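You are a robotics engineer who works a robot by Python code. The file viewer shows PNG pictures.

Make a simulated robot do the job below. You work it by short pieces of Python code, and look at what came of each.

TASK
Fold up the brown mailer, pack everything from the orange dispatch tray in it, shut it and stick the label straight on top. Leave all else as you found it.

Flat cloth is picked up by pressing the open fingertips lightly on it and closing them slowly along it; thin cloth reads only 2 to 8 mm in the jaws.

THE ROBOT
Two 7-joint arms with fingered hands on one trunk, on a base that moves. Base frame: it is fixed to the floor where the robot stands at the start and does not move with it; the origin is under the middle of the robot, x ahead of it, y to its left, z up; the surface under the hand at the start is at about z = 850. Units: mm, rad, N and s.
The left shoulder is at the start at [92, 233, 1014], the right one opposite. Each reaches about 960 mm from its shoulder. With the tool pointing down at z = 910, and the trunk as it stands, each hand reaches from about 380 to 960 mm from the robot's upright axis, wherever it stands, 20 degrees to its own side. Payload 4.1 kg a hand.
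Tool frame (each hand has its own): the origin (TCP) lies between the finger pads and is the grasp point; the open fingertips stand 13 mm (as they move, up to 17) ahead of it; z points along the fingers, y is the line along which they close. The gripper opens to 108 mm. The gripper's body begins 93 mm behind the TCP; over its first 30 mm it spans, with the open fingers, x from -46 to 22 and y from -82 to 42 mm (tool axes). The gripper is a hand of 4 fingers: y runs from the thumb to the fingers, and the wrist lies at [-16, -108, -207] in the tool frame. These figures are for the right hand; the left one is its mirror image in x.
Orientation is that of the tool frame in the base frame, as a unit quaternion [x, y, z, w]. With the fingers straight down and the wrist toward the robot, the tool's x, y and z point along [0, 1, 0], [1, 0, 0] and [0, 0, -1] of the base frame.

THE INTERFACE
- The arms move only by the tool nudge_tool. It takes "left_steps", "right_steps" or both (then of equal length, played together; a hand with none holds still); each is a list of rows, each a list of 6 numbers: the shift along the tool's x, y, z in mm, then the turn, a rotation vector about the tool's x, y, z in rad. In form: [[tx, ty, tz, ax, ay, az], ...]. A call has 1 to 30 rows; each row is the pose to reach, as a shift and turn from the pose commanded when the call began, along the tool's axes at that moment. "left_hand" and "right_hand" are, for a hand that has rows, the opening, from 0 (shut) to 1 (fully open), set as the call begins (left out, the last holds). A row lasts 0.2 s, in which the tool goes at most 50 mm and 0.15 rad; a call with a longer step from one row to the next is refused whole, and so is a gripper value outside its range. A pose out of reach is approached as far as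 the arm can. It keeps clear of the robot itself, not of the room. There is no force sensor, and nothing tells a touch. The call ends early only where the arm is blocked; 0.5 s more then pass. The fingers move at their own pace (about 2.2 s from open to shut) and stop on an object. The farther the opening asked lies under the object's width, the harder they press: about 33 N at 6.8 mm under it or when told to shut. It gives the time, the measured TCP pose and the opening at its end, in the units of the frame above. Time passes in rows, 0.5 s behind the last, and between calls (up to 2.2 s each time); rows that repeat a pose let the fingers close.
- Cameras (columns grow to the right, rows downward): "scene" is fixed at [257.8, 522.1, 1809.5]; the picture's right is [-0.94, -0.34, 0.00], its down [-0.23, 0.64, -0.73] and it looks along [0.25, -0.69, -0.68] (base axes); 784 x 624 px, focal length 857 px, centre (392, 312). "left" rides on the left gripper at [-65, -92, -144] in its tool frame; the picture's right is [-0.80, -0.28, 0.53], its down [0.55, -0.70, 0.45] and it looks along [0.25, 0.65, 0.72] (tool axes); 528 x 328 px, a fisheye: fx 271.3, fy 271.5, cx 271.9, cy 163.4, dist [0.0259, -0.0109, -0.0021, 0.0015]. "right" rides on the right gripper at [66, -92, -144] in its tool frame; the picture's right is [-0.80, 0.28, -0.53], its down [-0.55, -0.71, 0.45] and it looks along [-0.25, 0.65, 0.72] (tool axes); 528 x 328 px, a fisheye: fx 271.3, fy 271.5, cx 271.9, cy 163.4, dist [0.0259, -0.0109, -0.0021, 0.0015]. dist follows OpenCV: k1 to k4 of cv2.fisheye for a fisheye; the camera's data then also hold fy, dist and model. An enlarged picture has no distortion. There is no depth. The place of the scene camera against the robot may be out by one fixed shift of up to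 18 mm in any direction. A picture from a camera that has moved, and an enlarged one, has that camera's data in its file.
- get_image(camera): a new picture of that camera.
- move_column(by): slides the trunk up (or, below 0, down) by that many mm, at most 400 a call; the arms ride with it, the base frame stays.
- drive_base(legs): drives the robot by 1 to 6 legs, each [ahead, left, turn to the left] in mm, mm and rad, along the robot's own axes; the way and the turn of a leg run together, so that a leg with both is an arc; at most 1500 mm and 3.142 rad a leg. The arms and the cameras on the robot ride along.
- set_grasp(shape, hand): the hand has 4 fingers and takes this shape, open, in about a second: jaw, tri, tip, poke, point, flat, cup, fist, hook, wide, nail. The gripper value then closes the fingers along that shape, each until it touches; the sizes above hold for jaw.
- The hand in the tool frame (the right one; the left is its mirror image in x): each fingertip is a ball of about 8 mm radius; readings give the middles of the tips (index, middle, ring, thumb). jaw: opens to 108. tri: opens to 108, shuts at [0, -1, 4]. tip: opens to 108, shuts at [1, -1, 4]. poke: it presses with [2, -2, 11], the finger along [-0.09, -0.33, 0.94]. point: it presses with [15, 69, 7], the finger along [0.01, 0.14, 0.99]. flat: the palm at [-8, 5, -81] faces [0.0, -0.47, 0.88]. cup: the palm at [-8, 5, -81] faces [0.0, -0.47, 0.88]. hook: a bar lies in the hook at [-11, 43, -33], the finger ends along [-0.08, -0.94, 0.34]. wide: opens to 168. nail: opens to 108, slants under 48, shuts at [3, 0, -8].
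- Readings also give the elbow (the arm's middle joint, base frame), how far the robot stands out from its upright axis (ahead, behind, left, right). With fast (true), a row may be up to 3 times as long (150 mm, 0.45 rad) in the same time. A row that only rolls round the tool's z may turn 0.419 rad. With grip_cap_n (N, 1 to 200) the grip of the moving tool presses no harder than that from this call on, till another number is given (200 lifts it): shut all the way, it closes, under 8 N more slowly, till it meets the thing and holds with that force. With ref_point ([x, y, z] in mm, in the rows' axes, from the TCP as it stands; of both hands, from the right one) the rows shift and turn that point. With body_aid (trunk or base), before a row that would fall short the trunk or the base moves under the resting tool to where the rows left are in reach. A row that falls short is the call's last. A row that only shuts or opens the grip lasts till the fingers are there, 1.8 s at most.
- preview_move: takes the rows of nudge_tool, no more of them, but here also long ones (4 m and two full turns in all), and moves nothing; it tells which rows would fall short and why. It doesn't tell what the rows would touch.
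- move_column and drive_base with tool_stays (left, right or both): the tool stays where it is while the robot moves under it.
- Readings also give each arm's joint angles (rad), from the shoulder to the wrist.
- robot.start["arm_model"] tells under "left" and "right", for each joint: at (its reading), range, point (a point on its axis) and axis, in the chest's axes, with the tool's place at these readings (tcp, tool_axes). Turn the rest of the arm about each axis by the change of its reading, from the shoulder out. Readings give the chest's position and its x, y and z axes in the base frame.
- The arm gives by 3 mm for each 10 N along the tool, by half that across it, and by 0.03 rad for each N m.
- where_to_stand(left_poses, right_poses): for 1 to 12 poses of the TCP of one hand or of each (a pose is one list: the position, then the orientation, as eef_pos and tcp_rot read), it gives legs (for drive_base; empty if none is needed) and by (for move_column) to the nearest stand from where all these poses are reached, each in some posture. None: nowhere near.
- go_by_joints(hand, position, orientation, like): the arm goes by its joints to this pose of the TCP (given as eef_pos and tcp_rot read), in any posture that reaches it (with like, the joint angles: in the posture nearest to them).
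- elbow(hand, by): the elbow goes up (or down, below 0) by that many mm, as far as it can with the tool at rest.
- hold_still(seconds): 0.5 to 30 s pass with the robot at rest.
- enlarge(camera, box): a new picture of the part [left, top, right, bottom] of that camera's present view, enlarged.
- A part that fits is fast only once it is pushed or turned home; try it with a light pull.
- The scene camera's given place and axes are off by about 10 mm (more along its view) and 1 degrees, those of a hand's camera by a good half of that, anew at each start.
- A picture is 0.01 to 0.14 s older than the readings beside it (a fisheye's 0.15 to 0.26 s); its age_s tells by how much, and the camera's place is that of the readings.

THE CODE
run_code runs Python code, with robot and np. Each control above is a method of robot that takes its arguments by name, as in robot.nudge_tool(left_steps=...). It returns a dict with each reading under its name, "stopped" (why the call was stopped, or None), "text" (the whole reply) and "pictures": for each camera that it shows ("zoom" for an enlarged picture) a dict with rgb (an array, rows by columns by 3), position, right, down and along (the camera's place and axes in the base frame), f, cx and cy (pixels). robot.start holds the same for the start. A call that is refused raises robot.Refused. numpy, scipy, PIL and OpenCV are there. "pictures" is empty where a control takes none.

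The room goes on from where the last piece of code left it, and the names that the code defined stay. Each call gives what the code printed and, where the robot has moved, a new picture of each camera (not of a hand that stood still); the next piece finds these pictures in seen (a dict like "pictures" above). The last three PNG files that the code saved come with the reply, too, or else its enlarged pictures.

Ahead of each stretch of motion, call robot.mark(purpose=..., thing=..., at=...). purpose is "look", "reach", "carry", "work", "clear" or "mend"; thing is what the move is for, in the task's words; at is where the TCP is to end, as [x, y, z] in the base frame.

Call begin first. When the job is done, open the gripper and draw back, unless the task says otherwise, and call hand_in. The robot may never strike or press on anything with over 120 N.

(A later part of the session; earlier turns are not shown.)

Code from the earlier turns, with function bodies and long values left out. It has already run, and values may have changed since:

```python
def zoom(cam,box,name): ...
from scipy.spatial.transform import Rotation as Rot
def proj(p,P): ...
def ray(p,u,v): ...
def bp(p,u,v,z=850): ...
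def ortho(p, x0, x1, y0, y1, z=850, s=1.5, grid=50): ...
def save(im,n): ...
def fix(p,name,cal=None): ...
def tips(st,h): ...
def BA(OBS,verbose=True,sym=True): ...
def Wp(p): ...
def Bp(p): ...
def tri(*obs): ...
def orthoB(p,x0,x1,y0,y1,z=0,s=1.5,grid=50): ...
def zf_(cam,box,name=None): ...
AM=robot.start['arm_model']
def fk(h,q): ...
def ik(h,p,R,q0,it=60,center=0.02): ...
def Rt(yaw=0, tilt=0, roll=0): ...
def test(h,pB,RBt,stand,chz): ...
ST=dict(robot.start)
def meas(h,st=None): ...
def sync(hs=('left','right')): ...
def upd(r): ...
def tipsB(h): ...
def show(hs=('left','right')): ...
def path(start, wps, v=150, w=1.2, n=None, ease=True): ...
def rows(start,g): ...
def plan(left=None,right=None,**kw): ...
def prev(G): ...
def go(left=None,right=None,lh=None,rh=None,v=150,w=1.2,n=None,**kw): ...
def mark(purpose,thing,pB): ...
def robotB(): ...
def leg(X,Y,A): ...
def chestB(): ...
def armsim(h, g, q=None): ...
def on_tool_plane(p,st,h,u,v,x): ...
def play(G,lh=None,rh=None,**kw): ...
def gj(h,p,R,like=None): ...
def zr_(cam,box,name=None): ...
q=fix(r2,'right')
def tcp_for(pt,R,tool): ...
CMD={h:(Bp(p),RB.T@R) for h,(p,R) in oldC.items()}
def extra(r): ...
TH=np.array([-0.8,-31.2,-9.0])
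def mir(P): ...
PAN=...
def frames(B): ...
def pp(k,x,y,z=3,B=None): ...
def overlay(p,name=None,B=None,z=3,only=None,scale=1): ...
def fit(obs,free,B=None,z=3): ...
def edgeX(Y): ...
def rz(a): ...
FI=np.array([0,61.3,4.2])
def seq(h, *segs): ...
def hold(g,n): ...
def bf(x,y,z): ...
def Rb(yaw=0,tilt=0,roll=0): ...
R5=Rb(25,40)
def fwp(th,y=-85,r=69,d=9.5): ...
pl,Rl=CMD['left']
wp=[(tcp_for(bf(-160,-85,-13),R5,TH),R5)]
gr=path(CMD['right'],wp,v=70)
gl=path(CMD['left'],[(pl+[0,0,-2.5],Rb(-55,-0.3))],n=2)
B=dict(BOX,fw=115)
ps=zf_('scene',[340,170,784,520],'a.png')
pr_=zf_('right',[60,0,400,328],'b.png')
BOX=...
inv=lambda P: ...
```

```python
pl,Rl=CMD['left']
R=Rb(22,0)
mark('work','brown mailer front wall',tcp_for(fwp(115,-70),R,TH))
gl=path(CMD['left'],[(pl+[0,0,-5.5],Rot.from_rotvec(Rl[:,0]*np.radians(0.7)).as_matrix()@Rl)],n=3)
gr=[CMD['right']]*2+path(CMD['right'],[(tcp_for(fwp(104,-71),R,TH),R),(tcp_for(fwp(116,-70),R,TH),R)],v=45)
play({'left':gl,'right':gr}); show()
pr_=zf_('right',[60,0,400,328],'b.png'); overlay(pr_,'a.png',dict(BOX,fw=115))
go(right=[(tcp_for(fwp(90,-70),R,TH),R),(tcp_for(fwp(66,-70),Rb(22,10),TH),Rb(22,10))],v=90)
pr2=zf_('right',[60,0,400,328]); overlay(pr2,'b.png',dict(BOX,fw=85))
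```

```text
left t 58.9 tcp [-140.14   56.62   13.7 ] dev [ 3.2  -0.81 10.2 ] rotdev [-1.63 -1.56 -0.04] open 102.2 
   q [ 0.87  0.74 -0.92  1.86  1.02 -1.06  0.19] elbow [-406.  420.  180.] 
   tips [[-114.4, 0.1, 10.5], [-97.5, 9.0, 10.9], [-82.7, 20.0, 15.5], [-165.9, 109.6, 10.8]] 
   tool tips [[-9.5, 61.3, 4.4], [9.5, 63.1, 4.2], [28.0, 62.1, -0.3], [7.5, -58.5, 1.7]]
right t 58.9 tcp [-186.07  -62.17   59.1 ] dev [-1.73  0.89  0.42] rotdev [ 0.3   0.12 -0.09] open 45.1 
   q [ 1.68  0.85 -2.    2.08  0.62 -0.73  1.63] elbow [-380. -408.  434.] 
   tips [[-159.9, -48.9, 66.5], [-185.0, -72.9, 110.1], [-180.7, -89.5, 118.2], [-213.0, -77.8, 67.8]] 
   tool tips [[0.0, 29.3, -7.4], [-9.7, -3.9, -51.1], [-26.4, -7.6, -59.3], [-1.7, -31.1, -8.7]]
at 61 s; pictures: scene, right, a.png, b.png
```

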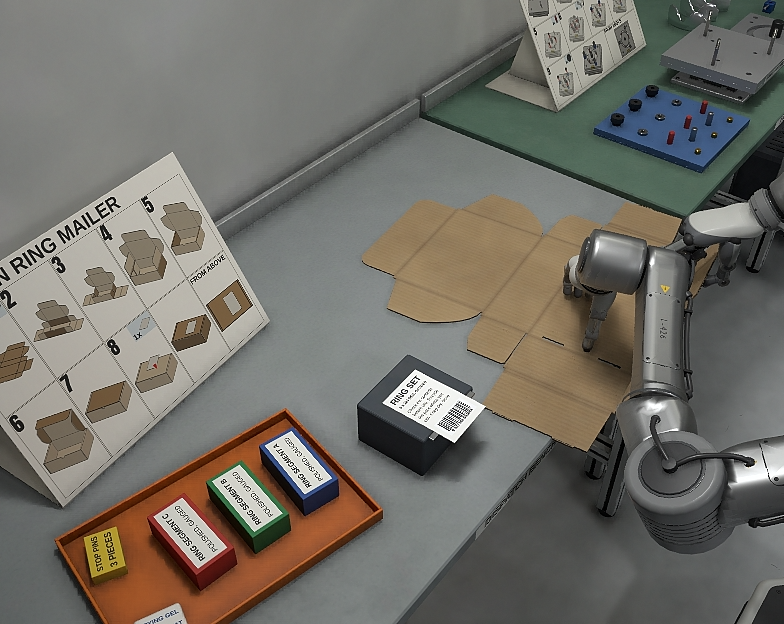

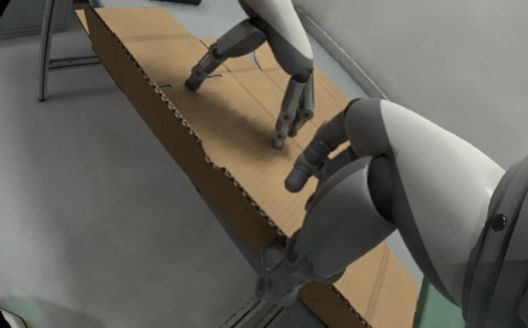

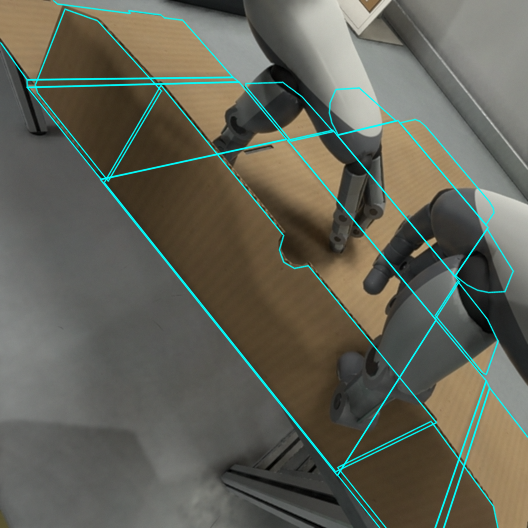

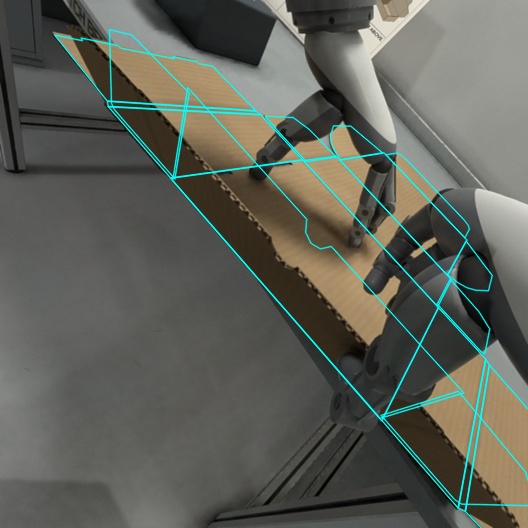

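```python
B=fit([(pr2,'fw',(-170.2,11.3,1.5),(275,243)),(pr2,'fw',(-170.2,-11.3,1.5),(299,270)),(pr2,'fw',(-170.2,126,1.5),(157,115))],['fw'])
mark('look','brown mailer front wall',tcp_for(fwp(35,-70),Rb(22,26),TH))
go(right=[(tcp_for(fwp(50,-70),Rb(22,18),TH),Rb(22,18)),(tcp_for(fwp(35,-70),Rb(22,26),TH),Rb(22,26))],v=90); show(['right'])
pr2=zf_('right',[60,0,400,328],'a.png'); overlay(pr2,'b.png',dict(BOX,fw=50))
```

```text
{'fw': 68.6} res mm [ 4.1  2.7 20.4]
right t 62.0 tcp [-265.5   -70.95   37.6 ] dev [ 1.49 -0.85 -1.28] rotdev [-0.27  0.08 -0.31] open 44.5 
   q [ 1.26  0.95 -1.94  2.3  -0.32 -1.11  1.94] elbow [-415. -481.  302.] 
   tips [[-244.9, -60.5, 57.0], [-284.2, -91.1, 81.9], [-282.9, -109.1, 87.8], [-294.0, -86.2, 32.1]] 
   tool tips [[0.0, 29.3, -7.4], [-9.7, -3.9, -51.1], [-26.4, -7.6, -59.3], [-0.8, -31.5, -9.1]]
at 62 s; pictures: scene, right, a.png, b.png
```

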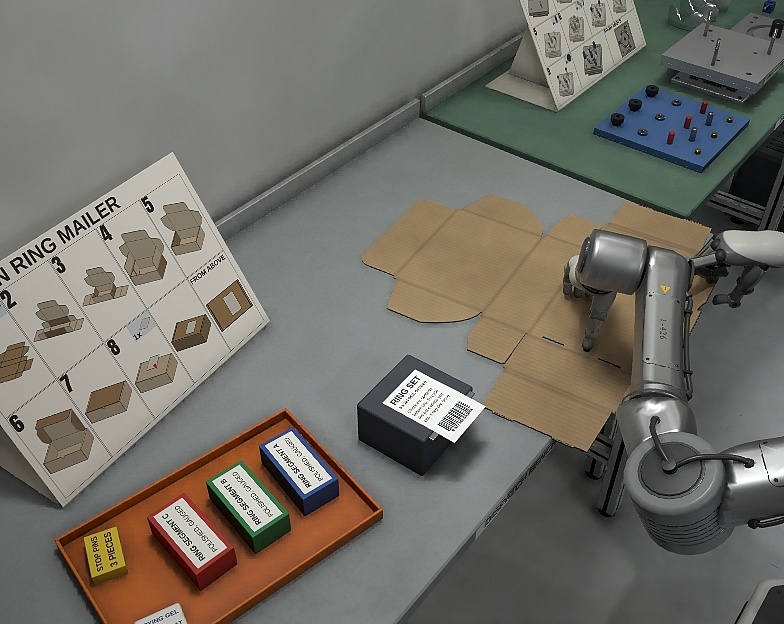

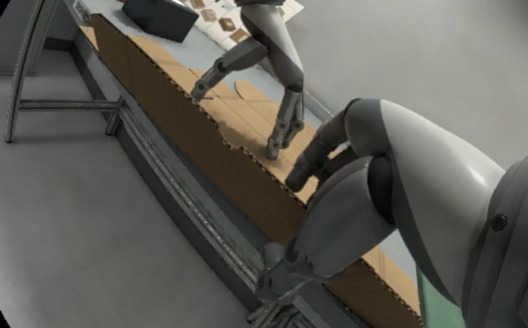

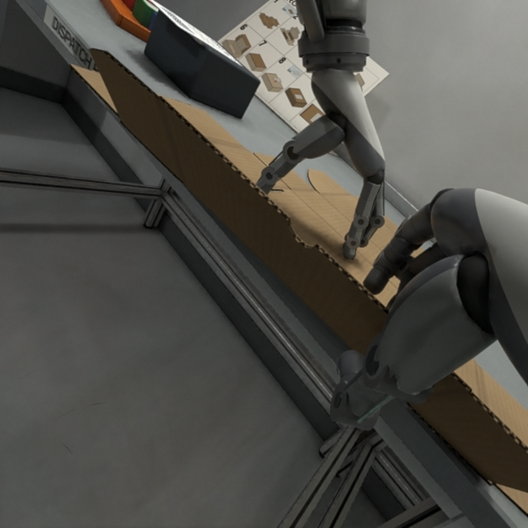

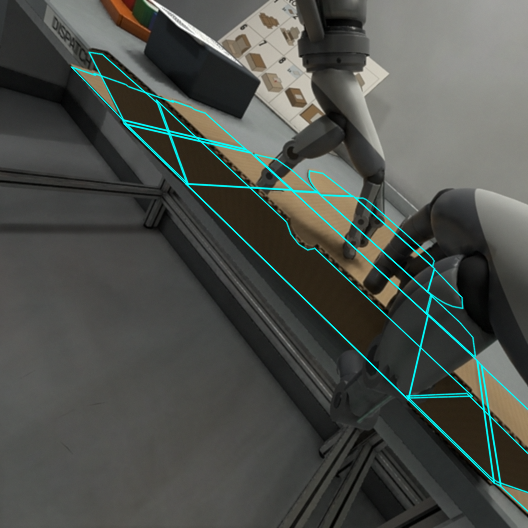

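```python
BOX['fw']=53
pl,Rl=CMD['left']; pm,Rm=meas('left')
Rh=Rb(-88,0)
mark('reach','brown mailer',bf(48,58,12))
go(left=[(pl+[4,0,24],Rl),(bf(46,58,26),Rh)],v=120); sync(['left'])
gl=path(CMD['left'],[(bf(48,58,7),Rb(-88,-1.0))],n=4)
wp=[]
for th in(53,70,90,110,125,138,150):
    R=Rb(np.interp(th,[53,110],[20,5]),np.interp(th,[53,90],[16,0])); wp.append((tcp_for(fwp(th,np.interp(th,[53,70],[-78,-88])),R,TH),R))
mark('work','brown mailer front wall',wp[-1][0])
gr=[CMD['right']]*3+path(CMD['right'],wp,v=75)
play({'left':gl,'right':gr}); show()
pr_=zf_('right',[60,0,400,328]); overlay(pr_,'a.png',dict(BOX,fw=150))
overlay(zf_('scene',[340,170,784,520]),'b.png',dict(BOX,fw=150))
```

```text
left t 66.7 tcp [-108.47   57.58   14.  ] dev [ 0.46 -2.07  7.  ] rotdev [-1.74 -0.99  0.2 ] open 105.6 
   q [ 1.01  0.69 -0.9   1.55  1.51 -1.12 -0.54] elbow [-377.  388.  204.] 
   tips [[-110.1, -4.5, 10.4], [-89.4, -2.4, 11.6], [-72.8, -0.5, 15.6], [-109.1, 118.9, 11.2]] 
   tool tips [[-9.5, 61.3, 4.4], [11.3, 61.9, 3.5], [28.0, 62.1, -0.3], [7.1, -60.9, 2.0]]
right t 66.7 tcp [-146.57  -87.68   37.8 ] dev [-0.15 -0.97  2.57] rotdev [-0.31  0.59 -0.04] open 46.1 
   q [ 1.62  0.81 -1.94  1.98  0.7  -0.9   1.76] elbow [-370. -398.  408.] 
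   tips [[-117.6, -82.5, 44.9], [-148.2, -97.6, 89.0], [-148.8, -114.7, 97.3], [-180.4, -96.0, 48.2]] 
   tool tips [[0.0, 29.3, -7.4], [-9.7, -3.9, -51.1], [-26.4, -7.6, -59.3], [-2.3, -34.9, -10.0]]
at 67 s; pictures: scene, right, left, a.png, b.png
```

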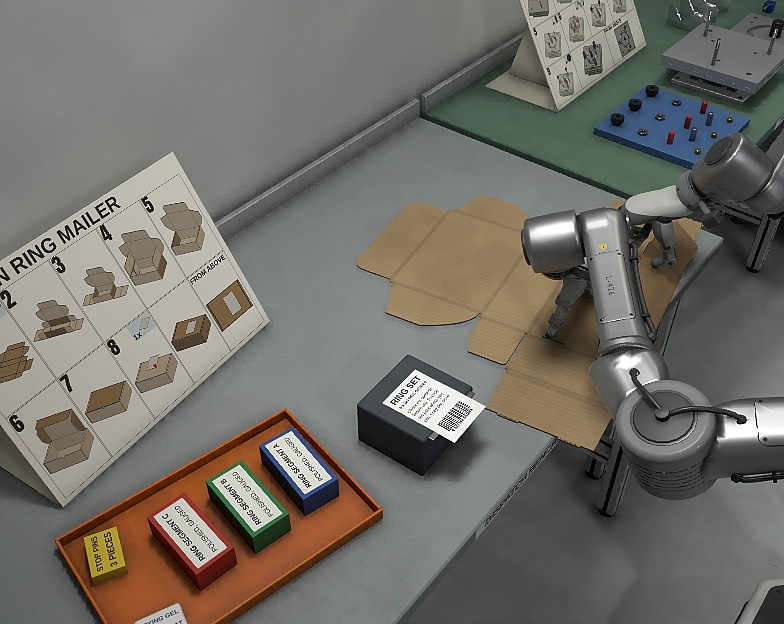

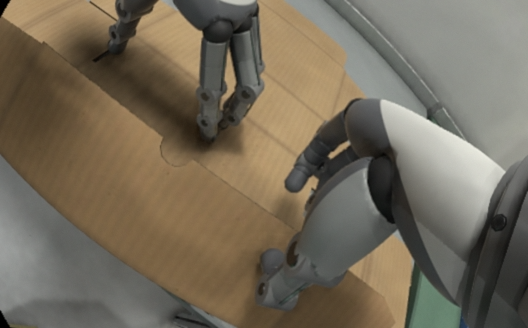

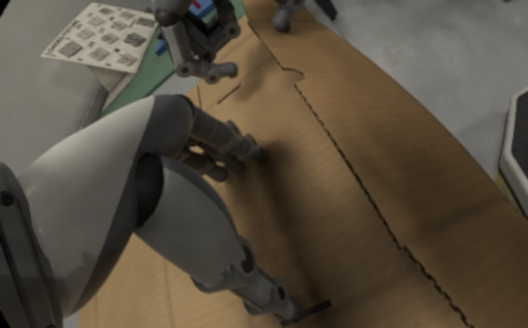

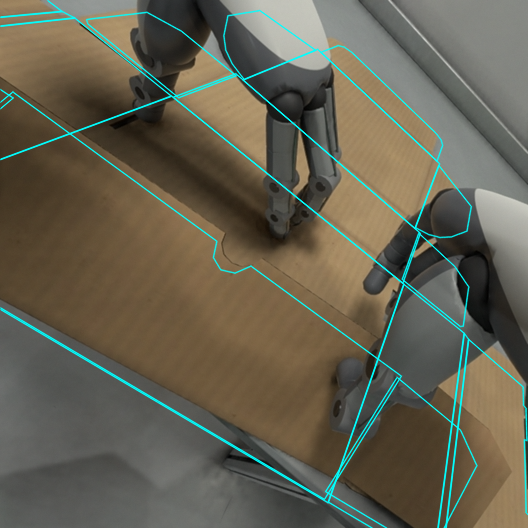

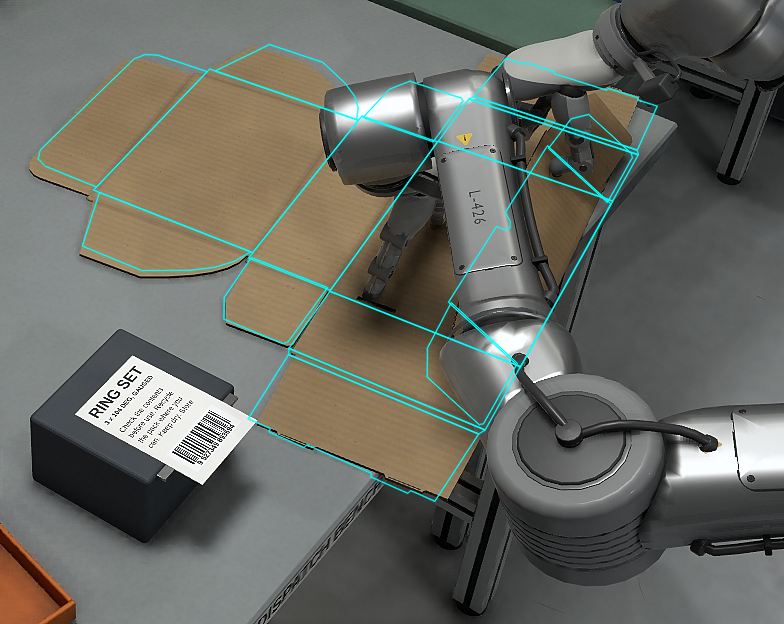

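```python
ps=zf_('scene',[340,170,784,520],'a.png'); pr_=zf_('right',[0,0,420,328],'b.png')
mark('work','brown mailer front wall',tcp_for(fwp(60,-88),Rb(10,10),TH))
wp=[]
for th in(135,115,95,75,58):
    R=Rb(np.interp(th,[53,110],[12,5]),np.interp(th,[53,90],[12,0])); wp.append((tcp_for(fwp(th,-88),R,TH),R))
go(right=wp,v=110); show(['right'])
pr2=zf_('right',[0,0,420,328],'c.png')
```

```text
right t 68.6 tcp [-243.97  -90.38   50.9 ] dev [ 1.51  1.47 -0.85] rotdev [-0.13  0.29 -0.35] open 44.0 
   q [ 1.49  0.94 -1.96  2.33  0.21 -1.13  1.94] elbow [-395. -455.  382.] 
   tips [[-217.5, -82.7, 63.3], [-253.5, -103.2, 100.5], [-253.8, -120.7, 108.0], [-274.1, -100.7, 54.0]] 
   tool tips [[0.0, 29.3, -7.4], [-9.7, -3.9, -51.1], [-26.4, -7.6, -59.3], [-1.6, -30.8, -8.6]]
at 69 s; pictures: scene, right, a.png, b.png, c.png
```

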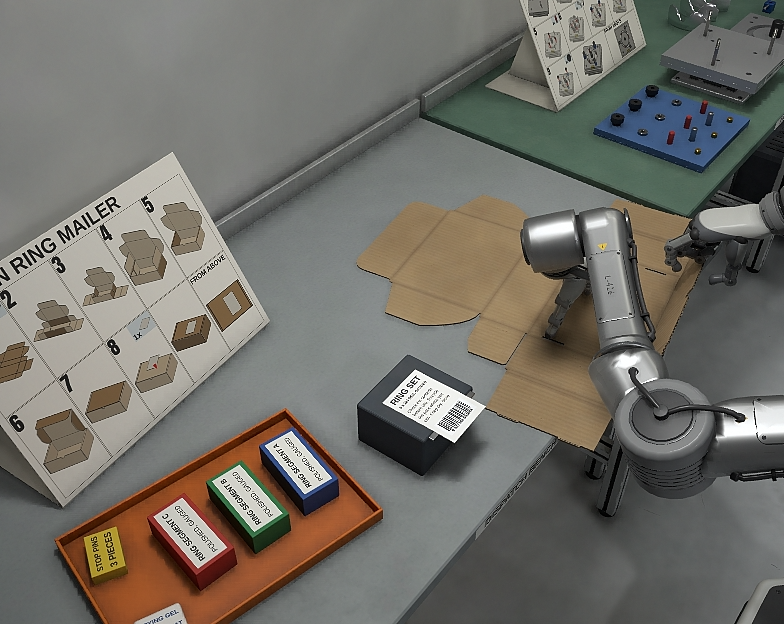

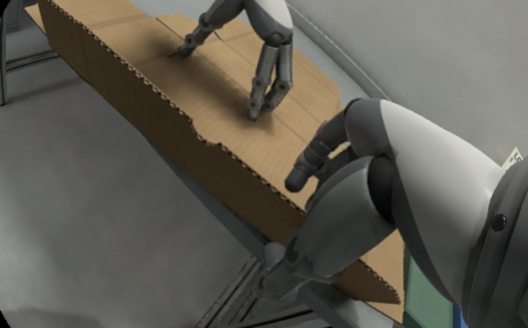

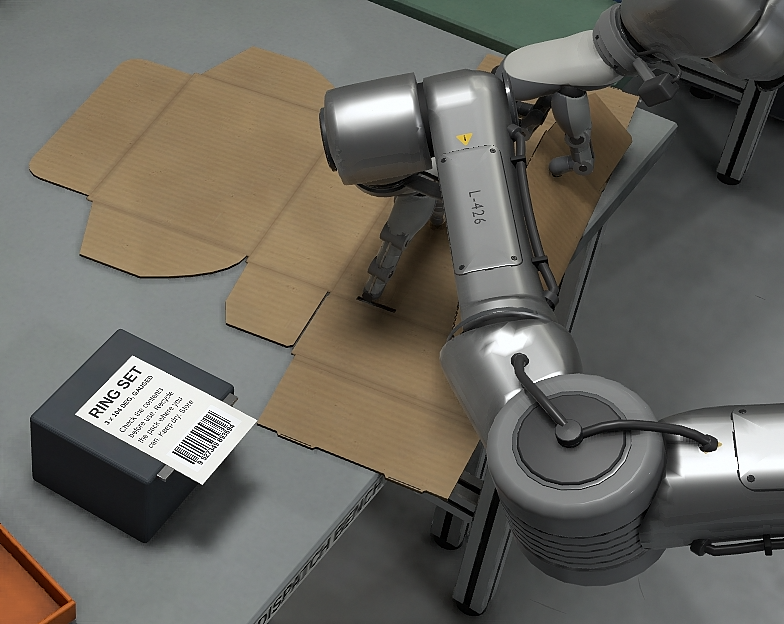

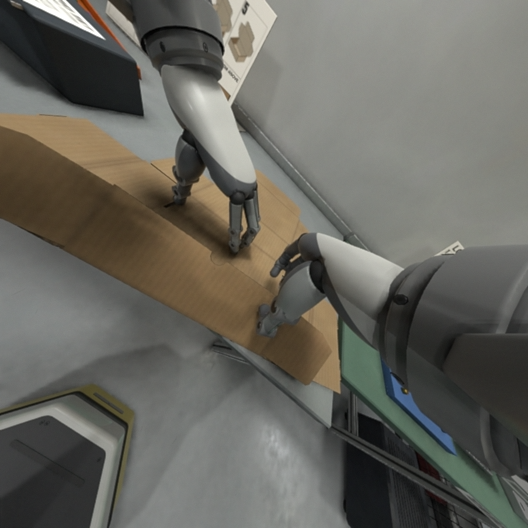

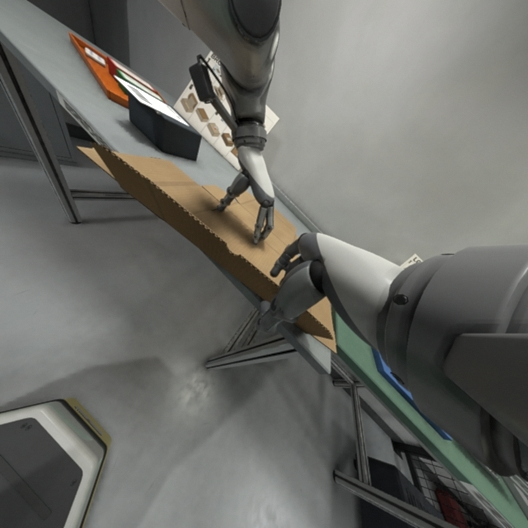

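```python
BOX.update(a=7,fw=148)
BOX=fit([(ps,'dL',(307.4,191.5),(80,253)),(ps,'dL',(244.4,191.5),(140,276)),(ps,'dR',(307.4,-191.5),(252,46)),(ps,'iR',(-81,-300.3),(639,95)),(ps,'eBL',(152,208),(226,323)),(ps,'iL',(-81,300.3),(449,498)),
 (pr_,'fw',(-170.2,11.3,0),(212,249)),(pr_,'fw',(-170.2,-11.3,0),(226,259)),(pr_,'fw',(-170.2,126,0),(115,184)),(pr_,'eFR',(-152,-208,0),(332,351)),(ps,'eFR',(-152,-208,0),(607,104))][:-1],['x','y','a','fw'])
pr3=zf_('right',[20,0,420,328],'a.png')
sr=fix(seen['right'],'right')
BOX=fit([(sr,'fw',(-170.2,11.3,1.5),(192,121)),(sr,'fw',(-170.2,-11.3,1.5),(221,145)),(sr,'eFR',(-152,-208,1.5),(400,304))],['fw'],dict(BOX,fw=80))
overlay(sr,'b.png',scale=2)
```

```text
{'x': -143.4, 'y': -7.6, 'a': 7.6, 'fw': 136.3} res mm [2.7 2.6 3.2 0.4 3.3 3.7 6.7 8.7 6.3 9.7]
{'fw': 66.3} res mm [2.5 2.5 2.9]
at 69 s; pictures: a.png, b.png
```

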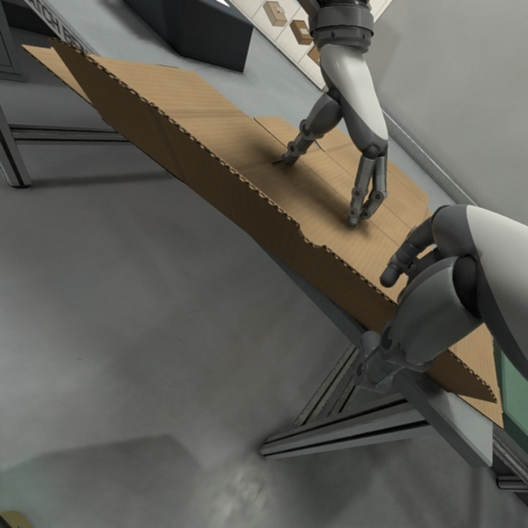

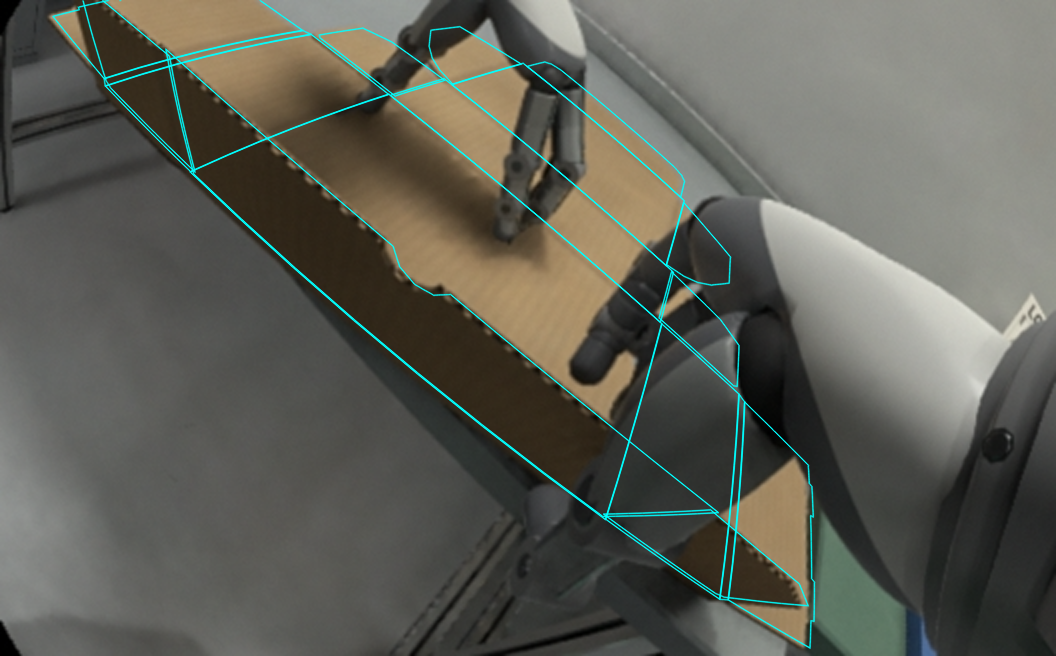

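```python
BOX=fit([(ps,'dL',(307.4,191.5),(80,253)),(ps,'dL',(244.4,191.5),(140,276)),(ps,'dR',(307.4,-191.5),(252,46)),(ps,'iR',(-81,-300.3),(639,95)),(ps,'eBL',(152,208),(226,323)),(ps,'iL',(-81,300.3),(449,498))],['x','y','a'])
ob=[(pr_,'fw',(-170.2,11.3,0),(212,249)),(pr_,'fw',(-170.2,-11.3,0),(226,259)),(pr_,'fw',(-170.2,126,0),(115,184))]
B=fit(ob,['fw'],dict(BOX,fw=140)); B=fit(ob,['fw','z'],dict(BOX,fw=140))
overlay(pr_,'a.png',B,z=0,only=['fw','eFR','eFL'],scale=2); overlay(ps,'b.png',B,z=0,only=['fw','eFR','eFL'])
print(inv(np.array([-180.4,-96,48.2])))
t=inv(np.array([-180.4,-96,48.2])); dx,dz=t[0]+88.3,t[2]-1.5; print('thumb says',180-np.degrees(np.arctan2(dz,dx)-np.arcsin(10.2/np.hypot(dx,dz))),np.hypot(dx,dz))
BOX=fit([(sr,'fw',(-170.2,11.3,1.5),(192,121)),(sr,'fw',(-170.2,-11.3,1.5),(221,145)),(sr,'eFR',(-152,-208,1.5),(400,304))],['fw'],dict(BOX,fw=80))
```

```text
{'x': -145.3, 'y': -6.0, 'a': 7.9} res mm [0.9 0.6 1.2 0.6 0.5 0. ]
{'fw': 140.7} res mm [6.6 7.7 6.2]
{'fw': 143.6, 'z': 6.7} res mm [3.7 6.1 1. ]
[-47.09 -84.33  48.2 ]
thumb says 140.84943172216134 62.279704491145864
{'fw': 67.0} res mm [1.3 1.4 2.6]
at 69 s; pictures: a.png, b.png
```

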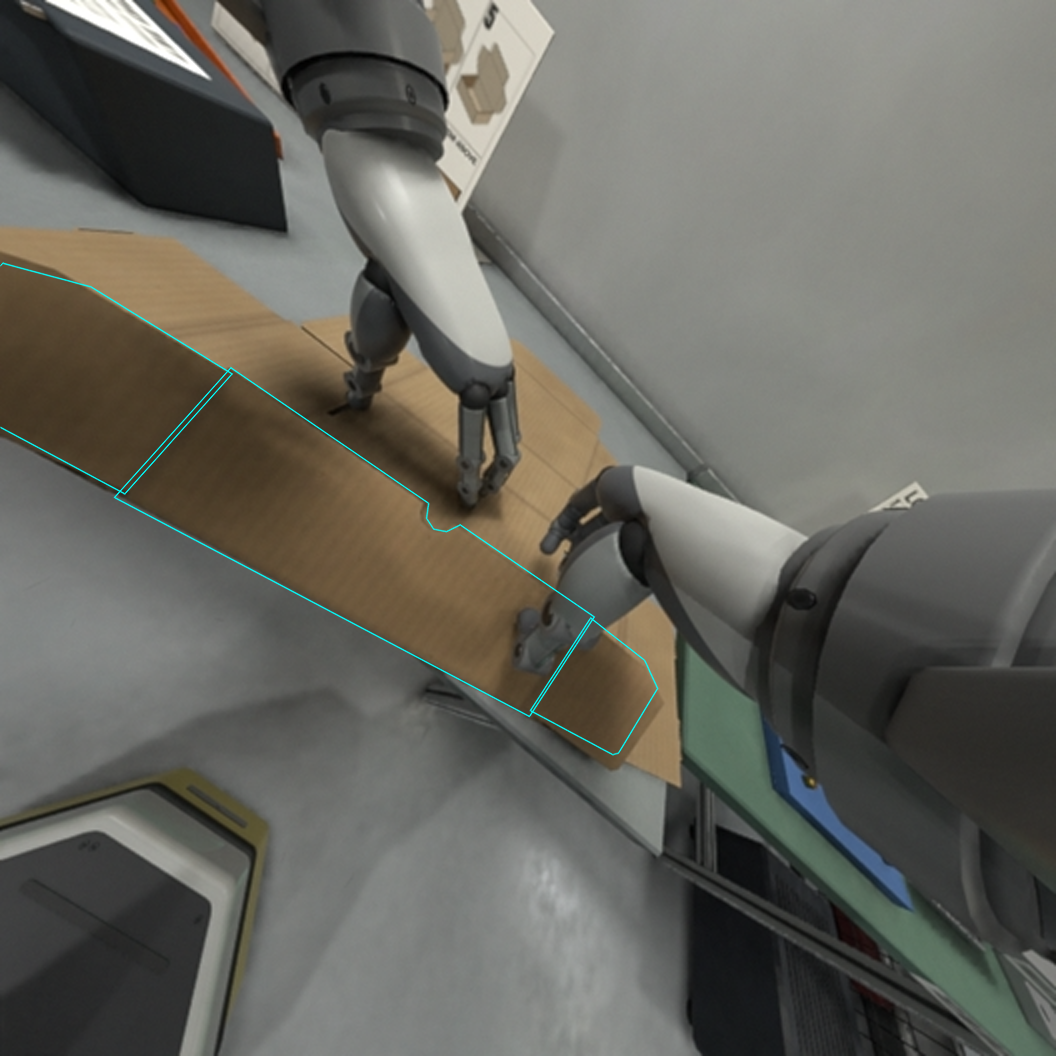

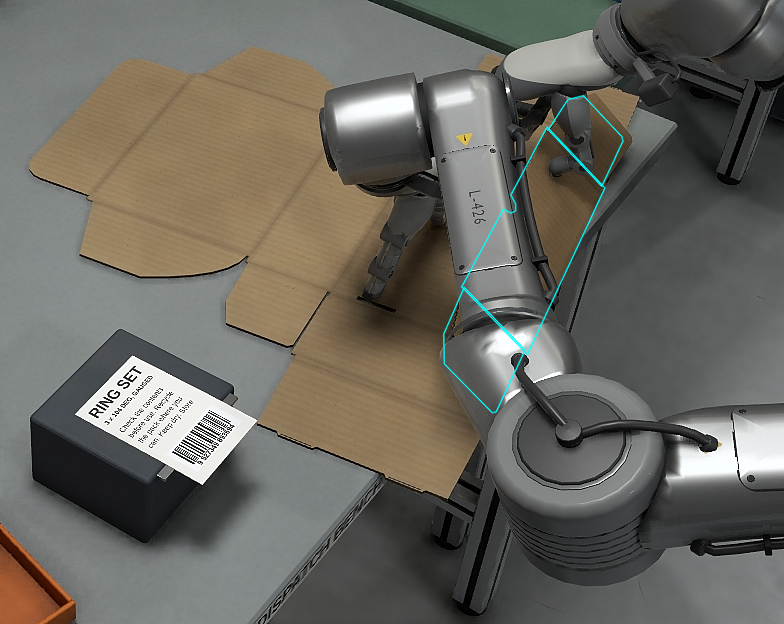

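```python
from matplotlib.path import Path as MPath
def cap(a,b,r0,r1,n=5): return [(*(np.array(a)+(np.array(b)-np.array(a))*t),r0+(r1-r0)*t) for t in np.linspace(0,1,n)]
def handS(h,op=108,shape='jaw'):
    S={}; g=op/2+7.3
    if shape in('jaw','tip'):
        for nm,x0,x1,z,b in(('index',12,9,4,2),('middle',-10,-10,4,17),('ring',-32,-28,0,17)):
            m=np.array([x0,33,-86.]); t=np.array([x1,g,z]); p=m+(t-m)*0.47+[0,b,0]; d=m+(t-m)*0.78+[0,b*0.7,0]
            S[nm]=cap(m,p,11,10)+cap(p,d,10,9,3)+cap(d,t,9,8,3)[:-1]; S[nm+'tip']=[(*t,8)]
        tx=np.interp(op,[0,108],[1,-7]); b=np.array([-5,-29,-93.]); t=np.array([tx,-g,2.]); k=np.interp(op,[0,108],[12,2])
        m=b+(t-b)*0.44+[0,-k,0]; i=b+(t-b)*0.77+[0,-k,0]
        S['thumb']=cap(b,m,17,12)+cap(m,i,12,10,3)+cap(i,t,10,8,3)[:-1]; S['thumbtip']=[(*t,8)]
    S['palm']=sum([cap((x,25,-95),(-16+(x+12)*.6,-55,-142),14,24,6) for x in(10,-12,-35)],[])
    S['flange']=cap((-16,-68,-153),(-16,-90,-182),40,46,3)
    S['wrist']=[(-16,-108,-207,66)]
    S['cam']=[(70,-100,-155,25)]+cap((70,-100,-155),(25,-90,-178),10,10,3)
    S={k:np.array(v,float) for k,v in S.items()}
    if h=='left':
        for v in S.values(): v[:,0]*=-1
    return S
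def polydist(P,poly):
    poly=np.array(poly,float); a=poly; b=np.roll(poly,-1,0); d=b-a
    t=np.clip(((P[:,None,:2]-a)*d).sum(-1)/(d*d).sum(-1),0,1); e=np.linalg.norm(P[:,None,:2]-(a+t[...,None]*d),axis=-1).min(1)
    e[MPath(poly).contains_points(P[:,:2])]=0
    return np.hypot(e,np.maximum(np.abs(P[:,2]-1.5)-1.5,0))
def boxdist(P,lo,hi): return np.linalg.norm(np.maximum(np.maximum(np.array(lo)-P,P-np.array(hi)),0),axis=1)
FIXED={'table':((-222,-305,-40),(480,1200,0)),'green':((-154,-1200,-40),(480,-322,0)),'disp':((-102,341,0),(7,457,76)),'label':((-135,360,75),(-20,437,77))}
def world(h,p,R,op=108,shape='jaw'):
    return {k:(np.array(p)+v[:,:3]@R.T,v[:,3]) for k,v in handS(h,op,shape).items()}
def clear(h,p,R,op=108,B=None,lim=8,other=None):
    T=frames(B or BOX); out=[]
    for k,(P,r) in world(h,p,R,op).items():
        for pk,(_,_,_,poly) in PAN.items():
            Rp,t=T[pk]; d=(polydist((P-t)@Rp,poly)-r).min()
            if d<lim: out.append((k,pk,int(round(d))))
        for fk_,(lo,hi) in FIXED.items():
            d=(boxdist(P,lo,hi)-r).min()
            if d<lim: out.append((k,fk_,int(round(d))))
        if other:
            for k2,(P2,r2) in other.items():
                d=(np.linalg.norm(P[:,None]-P2[None],axis=-1)-r[:,None]-r2[None]).min()
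                if d<25: out.append((k,'other '+k2,int(round(d))))
    return out
def ikat(h,p,R,stand=None,q0=None,chz=None):
    c,Rc=chestB()
    if stand is not None: c=np.array([stand[0],stand[1],chz or c[2]]); Rc=rz(stand[2] if len(stand)>2 else -2)
    q,e1,e2,P=ik(h,Rc.T@(np.array(p)-c),Rc.T@R,ST[h+'_joint angles'] if q0 is None else q0,it=80,center=0.01)
    return q,round(e1,1),round(e2,2),(c+P@Rc.T)[3].round()
def rx(a): return Rot.from_euler('x',a,degrees=True).as_matrix()
def ry(a): return Rot.from_euler('y',a,degrees=True).as_matrix()
BOX0=dict(BOX); BOX.update(x=-168,y=2,a=-2)
RING=np.array([-28,62,0.]); MID=np.array([-10,62,4.])
def lidpose(th,rot,psi=15,up=12,r=128,y=-108):
    # palm-up hand; rot: its turn about the crease axis; the finger nearest the lid touches its back
    R=np.array([[1,0,0],[0,0,1],[0,-1,0.]])   # x=+X, y=-Z, z=+Y
    R=rz(BOX['a'])@ry(-rot)@rz(-psi)@rx(up)@R
    a=np.radians(th); u=rz(BOX['a'])@[np.cos(a),0,np.sin(a)]; n=rz(BOX['a'])@[-np.sin(a),0,np.cos(a)]
    T=np.array([[9,61,4],[-10,62,4],[-28,62,0.]])@R.T; d=(T@n).max()-T[1]@n
    m=bf(88.3,y,1.5)+u*r-n*(9.5+d)
    return m-R@MID,R
q=np.array(ST['right_joint angles'])
for th,rot in((15,5),(35,20),(60,35),(90,52),(118,68)):
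    p,R=lidpose(th,rot); o=ikat('right',p,R,(-735,0),q); q=o[0]; print(th,p.round(),o,clear('right',p,R,B=dict(BOX,bw=th),lim=3))
for lean,yaw,x in((0,-88,15),(25,-88,10),(35,-88,10),(30,-70,10)):
    R=rz(-2)@ry(-lean)@Rt(yaw,0); p=bf(x,55,14)
    print(lean,yaw,[(th,clear('left',p,R,B=dict(BOX,bw=th,lid=5),lim=3)) for th in(105,118)])
BOX=BOX0
```

```text
Traceback (most recent call last):
  File "code45", line 2, in <module>
    from matplotlib.path import Path as MPath
ModuleNotFoundError: No module named 'matplotlib'
at 69 s; pictures: none, as the robot has not moved
```

```python
def cap(a,b,r0,r1,n=5): return [(*(np.array(a)+(np.array(b)-np.array(a))*t),r0+(r1-r0)*t) for t in np.linspace(0,1,n)]
def handS(h,op=108,shape='jaw'):
    S={}; g=op/2+7.3
    for nm,x0,x1,z,b in(('index',12,9,4,2),('middle',-10,-10,4,17),('ring',-32,-28,0,17)):
        m=np.array([x0,33,-86.]); t=np.array([x1,g,z]); p=m+(t-m)*0.47+[0,b,0]; d=m+(t-m)*0.78+[0,b*0.7,0]
        S[nm]=cap(m,p,11,10)+cap(p,d,10,9,3)+cap(d,t,9,8,3)[:-1]; S[nm+'tip']=[(*t,8)]
    tx=np.interp(op,[0,108],[1,-7]); b=np.array([-5,-29,-93.]); t=np.array([tx,-g,2.]); k=np.interp(op,[0,108],[12,2])
    m=b+(t-b)*0.44+[0,-k,0]; i=b+(t-b)*0.77+[0,-k,0]
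    S['thumb']=cap(b,m,17,12)+cap(m,i,12,10,3)+cap(i,t,10,8,3)[:-1]; S['thumbtip']=[(*t,8)]
    S['palm']=sum([cap((x,25,-95),(-16+(x+12)*.6,-55,-142),14,24,6) for x in(10,-12,-35)],[])
    S['flange']=cap((-16,-68,-153),(-16,-90,-182),40,46,3)
    S['wrist']=[(-16,-108,-207,66)]
    S['cam']=[(70,-100,-155,25)]+cap((70,-100,-155),(25,-90,-178),10,10,3)
    S={k:np.array(v,float) for k,v in S.items()}
    if h=='left':
        for v in S.values(): v[:,0]*=-1
    return S
def polydist(P,poly):
    poly=np.array(poly,float); a=poly; b=np.roll(poly,-1,0); d=b-a
    t=np.clip(((P[:,None,:2]-a)*d).sum(-1)/(d*d).sum(-1),0,1); e=np.linalg.norm(P[:,None,:2]-(a+t[...,None]*d),axis=-1).min(1)
    y=P[:,1:2]; cr=((a[:,1]>y)!=(b[:,1]>y))&(P[:,0:1]<a[:,0]+(y-a[:,1])*d[:,0]/np.where(d[:,1]==0,1e-9,d[:,1]))
    e[cr.sum(1)%2==1]=0
    return np.hypot(e,np.maximum(np.abs(P[:,2]-1.5)-1.5,0))
def boxdist(P,lo,hi): return np.linalg.norm(np.maximum(np.maximum(np.array(lo)-P,P-np.array(hi)),0),axis=1)
FIXED={'table':((-222,-305,-40),(480,1200,0)),'green':((-154,-1200,-40),(480,-322,0)),'disp':((-102,341,0),(7,457,76)),'label':((-135,360,75),(-20,437,77))}
def world(h,p,R,op=108,shape='jaw'):
    return {k:(np.array(p)+v[:,:3]@R.T,v[:,3]) for k,v in handS(h,op,shape).items()}
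def clear(h,p,R,op=108,B=None,lim=8,other=None,shape='jaw'):
    T=frames(B or BOX); out=[]
    for k,(P,r) in world(h,p,R,op,shape).items():
        for pk,(_,_,_,poly) in PAN.items():
            Rp,t=T[pk]; d=(polydist((P-t)@Rp,poly)-r).min()
            if d<lim: out.append('%s/%s %d'%(k,pk,round(d)))
        for fk_,(lo,hi) in FIXED.items():
            d=(boxdist(P,lo,hi)-r).min()
            if d<lim: out.append('%s/%s %d'%(k,fk_,round(d)))
        if other:
            for k2,(P2,r2) in other.items():
                d=(np.linalg.norm(P[:,None]-P2[None],axis=-1)-r[:,None]-r2[None]).min()
                if d<25: out.append('%s/OTHER %s %d'%(k,k2,round(d)))
    return out
def ikat(h,p,R,stand=None,q0=None,chz=None):
    c,Rc=chestB()
    if stand is not None: c=np.array([stand[0],stand[1],chz or c[2]]); Rc=rz(stand[2] if len(stand)>2 else -2)
    q,e1,e2,P=ik(h,Rc.T@(np.array(p)-c),Rc.T@R,ST[h+'_joint angles'] if q0 is None else q0,it=80,center=0.01)
    return q,int(e1),float(round(e2,2)),(c+P@Rc.T)[3].round()
def rx(a): return Rot.from_euler('x',a,degrees=True).as_matrix()
def ry(a): return Rot.from_euler('y',a,degrees=True).as_matrix()
BOX0=dict(BOX); BOX.update(x=-168,y=2,a=-2)
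RING=np.array([-28,62,0.]); MID=np.array([-10,62,4.])
def lidpose(th,rot,psi=15,up=12,r=128,y=-108):
    # palm-up hand; rot: its turn about the crease axis; the finger nearest the lid touches its back
    R=np.array([[1,0,0],[0,0,1],[0,-1,0.]])   # x=+X, y=-Z, z=+Y
    R=rz(BOX['a'])@ry(-rot)@rz(-psi)@rx(up)@R
    a=np.radians(th); u=rz(BOX['a'])@[np.cos(a),0,np.sin(a)]; n=rz(BOX['a'])@[-np.sin(a),0,np.cos(a)]
    T=np.array([[9,61,4],[-10,62,4],[-28,62,0.]])@R.T; d=(T@n).max()-T[1]@n
    m=bf(88.3,y,1.5)+u*r-n*(9.5+d)
    return m-R@MID,R
q=np.array([0.8,0.5,-0.5,1.2,1.5,-1.2,-2.0])
for th,rot in((20,5),(35,20),(60,35),(90,52),(118,68)):
    p,R=lidpose(th,rot); o=ikat('right',p,R,(-735,0),q); q=o[0]; print(th,p.round(),o,clear('right',p,R,B=dict(BOX,bw=th),lim=3))
for lean,yaw,x in((0,-88,15),(25,-88,10),(35,-88,10),(30,-70,10)):
    R=rz(-2)@ry(-lean)@Rt(yaw,0); p=bf(x,55,14)
    print(lean,yaw,[(th,clear('left',p,R,B=dict(BOX,bw=th,lid=5),lim=3)) for th in(105,118)])
BOX=BOX0
```

```text
20 [  41. -132.   93.] (array([ 0.67,  0.5 , -0.28,  1.4 ,  1.57, -1.15, -2.98]), 48, 1.19, array([-409., -395.,   98.])) ['index/dR -2', 'ring/eBR 1', 'ring/lid 3', 'ring/dR 3', 'ringtip/lid -1']
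35 [  13. -131.  122.] (array([ 0.58,  0.57, -0.32,  1.6 ,  1.57, -0.96, -2.98]), 54, 1.32, array([-443., -422.,   84.])) ['index/dR -2', 'ring/eBR 1', 'ring/lid 3', 'ring/dR 3', 'ringtip/lid -1']
60 [ -36. -130.  156.] (array([ 0.47,  0.67, -0.38,  1.82,  1.57, -0.74, -2.98]), 59, 1.45, array([-483., -458.,   81.])) ['index/dR 1', 'middle/dR 3', 'ring/lid 2', 'ring/dR 2', 'ringtip/lid -1']
90 [-108. -127.  171.] (array([ 0.32,  0.75, -0.45,  2.03,  1.57, -0.48, -2.98]), 69, 1.71, array([-542., -487.,   73.])) ['middle/dR 2', 'ring/lid 1', 'ring/dR -1', 'ringtip/lid -1']
118 [-177. -125.  153.] (array([ 0.  ,  0.42, -0.22,  2.14,  1.57, -0.71, -2.98]), 90, 2.22, array([-648., -393.,  -16.])) ['middle/dR 1', 'ring/lid 0', 'ring/dR -5', 'ringtip/lid 0']
0 -88 [(105, ['indextip/base -1', 'indextip/table 2', 'middletip/base -1', 'middletip/table 2', 'ring/lid -1', 'thumbtip/base 1', 'palm/lid -22', 'palm/dL -17', 'flange/lid -32', 'flange/dL -45', 'wrist/lid -19', 'wrist/dL -57', 'wrist/tuck -8']), (118, ['indextip/base -1', 'indextip/table 2', 'middle/lid -7', 'middletip/base -1', 'middletip/table 2', 'ring/bw -8', 'ring/lid -10', 'thumb/lid -11', 'thumbtip/base 1', 'palm/lid -19', 'palm/dL -7', 'flange/lid -8', 'flange/dL -9', 'wrist/dL -6', 'cam/dL 0'])]
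25 -88 [(105, ['indextip/base -4', 'indextip/table -1']), (118, ['indextip/base -4', 'indextip/table -1', 'palm/lid -7', 'palm/dL -6', 'flange/lid -10', 'flange/dL -20', 'flange/tuck 1', 'wrist/lid -14', 'wrist/dL -31', 'wrist/tuck -9'])]
35 -88 [(105, ['indextip/base -4', 'indextip/table -1']), (118, ['indextip/base -4', 'indextip/table -1', 'wrist/dL 0'])]
30 -70 [(105, ['thumb/base 3', 'thumbtip/base -6', 'thumbtip/table -3']), (118, ['ring/lid 2', 'thumb/base 3', 'thumbtip/base -6', 'thumbtip/table -3'])]
at 69 s; pictures: none, as the robot has not moved
```

```python
rng=np.random.default_rng(0)
def sols(h,p,R,stand=None,n=25,chz=None):
    rg=np.array(AM[h]['range']); out=[]
    for i in range(n):
        o=ikat(h,p,R,stand,rng.uniform(rg[:,0],rg[:,1])*0.8,chz)
        if o[1]<2 and o[2]<0.02 and not any(np.abs(o[0]-x[0]).max()<0.35 for x in out): out.append(o)
    return out
BOX0=dict(BOX); BOX.update(x=-168,y=2,a=-2)
for th,rot in((20,5),(90,52),(118,68)):
    p,R=lidpose(th,rot,psi=25)
    print(th)
    for o in sols('right',p,R,(-735,0)): print('  ',o)
BOX=BOX0
```

```text
20
   (array([ 0.66,  0.27,  0.12,  1.06, -1.85,  1.25, -1.33]), 0, 0.0, array([-407., -324.,   67.]))
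   (array([ 0.78,  0.7 , -0.78,  1.09, -0.97,  0.73, -1.42]), 0, 0.0, array([-397., -440.,  150.]))
   (array([ 0.97,  0.85, -1.3 ,  1.22, -0.29,  0.49, -1.77]), 0, 0.0, array([-379., -469.,  221.]))
   (array([ 1.08,  0.89, -1.52,  1.3 ,  0.09,  0.42, -2.04]), 0, 0.0, array([-369., -473.,  255.]))
   (array([ 0.68,  0.48, -0.28,  1.05, -1.47,  1.01, -1.31]), 0, 0.0, array([-407., -386.,   95.]))
   (array([ 0.65,  0.12,  0.19,  1.46,  1.05, -1.42,  2.16]), 0, 0.0, array([-410., -272.,   53.]))
   (array([ 1.53, -0.18,  2.02,  1.19, -0.37, -1.74,  1.14]), 0, 0.0, array([-299., -108.,  285.]))
   (array([ 1.57,  0.77, -2.15,  1.12, -2.34, -0.66,  0.91]), 0, 0.0, array([-307., -395.,  384.]))
90
   (array([ 0.28,  0.25,  0.03,  1.61, -1.5 ,  0.93, -2.01]), 0, 0.0, array([-538., -332.,  -12.]))
   (array([ 1.05,  1.13, -1.47,  1.66, -2.09, -0.54, -0.47]), 0, 0.0, array([-421., -534.,  293.]))
   (array([ 1.34,  1.08, -1.93,  1.63, -1.79, -0.79, -0.62]), 0, 0.0, array([-383., -506.,  352.]))
   (array([ 0.25,  0.18,  0.06,  2.01,  1.32, -1.01,  1.59]), 0, 0.0, array([-547., -309.,  -21.]))
   (array([ 0.38, -0.22,  0.44,  2.01,  1.13, -1.47,  1.43]), 0, 0.0, array([-513., -166.,   -7.]))
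   (array([ 0.51,  0.97, -0.71,  2.03,  1.84, -0.06,  1.57]), 0, 0.0, array([-502., -533.,  153.]))
   (array([ 0.73,  1.1 , -1.1 ,  2.04,  1.59,  0.25,  1.9 ]), 0, 0.0, array([-471., -549.,  221.]))
118
   (array([ 0.1 ,  0.08,  0.13,  2.08,  1.52, -1.03,  1.14]), 0, 0.0, array([-608., -276.,  -41.]))
   (array([ 0.12,  0.21, -0.02,  1.68, -1.27,  0.89, -2.48]), 0, 0.0, array([-601., -321.,  -33.]))
   (array([ 0.1 ,  0.43, -0.13,  2.08,  1.72, -0.64,  1.12]), 0, 0.0, array([-610., -397.,   -9.]))
   (array([ 0.86,  1.15, -1.5 ,  2.11,  1.44,  0.69,  1.73]), 0, 0.0, array([-461., -553.,  252.]))
   (array([ 0.49,  1.05, -1.03,  2.09,  1.17,  0.39,  1.88]), 0, 0.0, array([-521., -550.,  165.]))
   (array([ 0.85,  1.12, -1.37,  1.73, -2.12, -0.7 , -0.83]), 0, 0.0, array([-452., -546.,  247.]))
at 69 s; pictures: none, as the robot has not moved
```

```python
pl,Rl=CMD['left']; pr,Rr=CMD['right']
piv=tipsB('left')[3]; piv[2]=0
da=-2.3-BOX['a']
e0=pp('iR',83,-255); t0=pp('iR',83+18,-255); t0[2]=7.3
arc=[]
for a in np.linspace(0,da,4):
    t=piv+rz(a)@(pp('iR',83+6.3,-255)-piv); t[2]=7.3; arc.append(t)
print(t0,arc)
Ra=Rb(0,-5)
mark('mend','brown mailer',tcp_for(arc[-1],Ra,FI))
go(right=[(pr+[0,-3,45],Rb(8,6))],v=150)
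upd(robot.set_grasp(shape='jaw',hand='right'))
gr=seq('right',([(tcp_for(t0+[-60,40,95],Ra,FI),Ra),(tcp_for(t0+[0,0,14],Ra,FI),Ra)],dict(v=200)),([(tcp_for(t0,Ra,FI),Ra)],dict(n=2)))
THB=np.array([7.1,-60.9,2.3]); Rl2=Rb(-88,4)
gl=path(CMD['left'],[(tcp_for(pl+Rl@THB+[0,0,3.5],Rl2,THB),Rl2)],n=len(gr))
for p,R in gr[::2]: print(clear('right',p,R,lim=4))
play({'left':gl,'right':gr}); show()
```

```text
[ -10.34 -244.79    7.3 ] [array([ -21.93, -246.39,    7.3 ]), array([ -43.61, -250.87,    7.3 ]), array([ -65.51, -254.05,    7.3 ]), array([ -87.57, -255.93,    7.3 ])]
[]
[]
[]
[]
[]
left t 72.9 tcp [-108.7    58.66   17.1 ] dev [-2.71 -1.42  1.29] rotdev [ 0.35 -0.08 -0.29] open 107.8 
   q [ 0.98  0.7  -0.87  1.59  1.51 -1.08 -0.51] elbow [-382.  400.  202.] 
   tips [[-107.8, -3.5, 16.6], [-89.5, -0.0, 16.5], [-70.8, 2.2, 21.4], [-111.8, 119.6, 11.2]] 
   tool tips [[-9.5, 61.3, 4.4], [9.2, 60.9, 4.5], [28.0, 62.1, -0.3], [7.1, -60.9, 2.0]]
right t 72.9 tcp [ -69.39 -251.46   18.3 ] dev [1.08 1.64 1.47] rotdev [0.06 0.06 0.04] open 105.2 
   q [ 1.61  0.96 -2.05  1.7   0.98 -0.57  1.35] elbow [-397. -450.  411.] 
   tips [[-13.1, -235.2, 8.9], [-8.1, -252.4, 8.9], [-4.1, -269.7, 13.5], [-127.9, -267.5, 21.0]] 
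   tool tips [[8.3, 58.6, 4.3], [-9.4, 61.2, 4.0], [-27.0, 62.3, -0.7], [-7.8, -60.2, 2.6]]
at 73 s; pictures: scene, right
```

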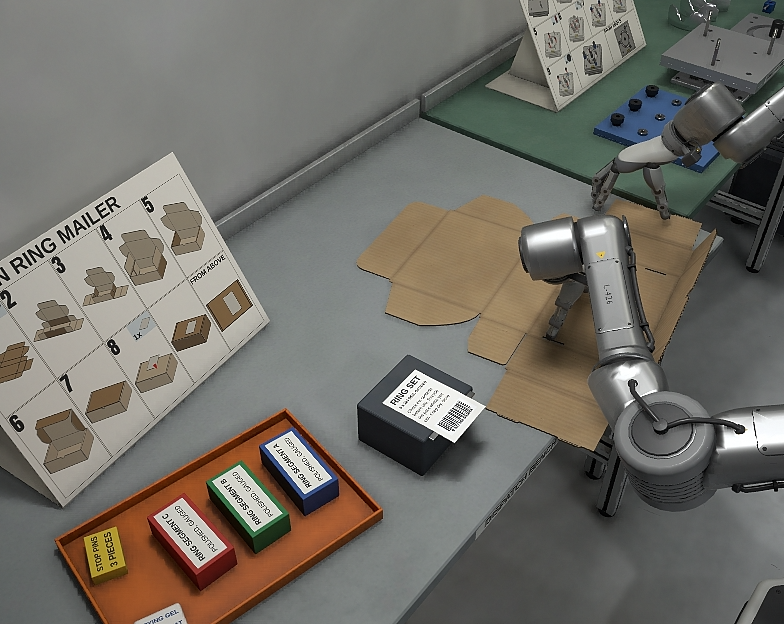

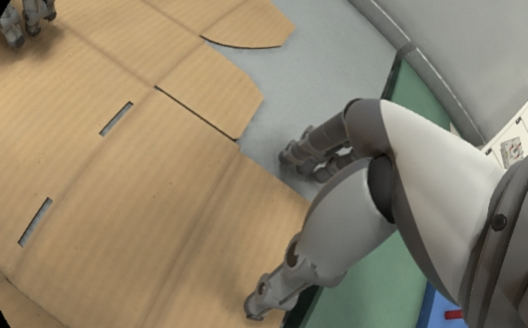

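```python
pl,Rl=CMD['left']
wp=[]
for a,t in zip(np.linspace(0,da,4),arc):
    R=rz(a)@Ra; wp.append((tcp_for(t+[0,0,0.3],R,FI),R))
gr=[CMD['right']]+path(CMD['right'],wp,v=70)
play({'left':[(pl+[0,0,-2],Rl)],'right':gr}); show()
ps=zf_('scene',[340,170,784,520],'a.png')
B=dict(BOX); B.update(x=-167,y=2,a=-2.3); overlay(ps,'b.png',B)
```

```text
left t 74.7 tcp [-106.43   60.43   15.9 ] dev [-0.43  0.34  2.09] rotdev [ 0.07  0.09 -0.18] open 107.8 
   q [ 0.97  0.7  -0.87  1.58  1.51 -1.07 -0.52] elbow [-384.  398.  203.] 
   tips [[-105.5, -1.8, 15.7], [-87.1, 1.8, 15.6], [-68.4, 4.1, 20.4], [-108.7, 124.0, 10.4]] 
   tool tips [[-9.5, 61.3, 4.4], [9.2, 60.9, 4.5], [28.0, 62.1, -0.3], [8.5, -63.3, 1.2]]
right t 74.7 tcp [-147.07 -251.82   18.4 ] dev [1.15 1.68 1.27] rotdev [ 0.04 -0.14 -0.35] open 105.7 
   q [ 1.55  1.09 -1.99  1.99  0.74 -0.82  1.7 ] elbow [-428. -491.  410.] 
   tips [[-85.3, -246.3, 9.9], [-85.8, -265.0, 9.1], [-86.2, -281.7, 13.8], [-207.6, -256.8, 20.9]] 
   tool tips [[8.4, 61.9, 3.3], [-10.3, 62.4, 4.0], [-27.0, 62.3, -0.7], [-7.8, -60.2, 2.6]]
at 75 s; pictures: scene, right, a.png, b.png
```

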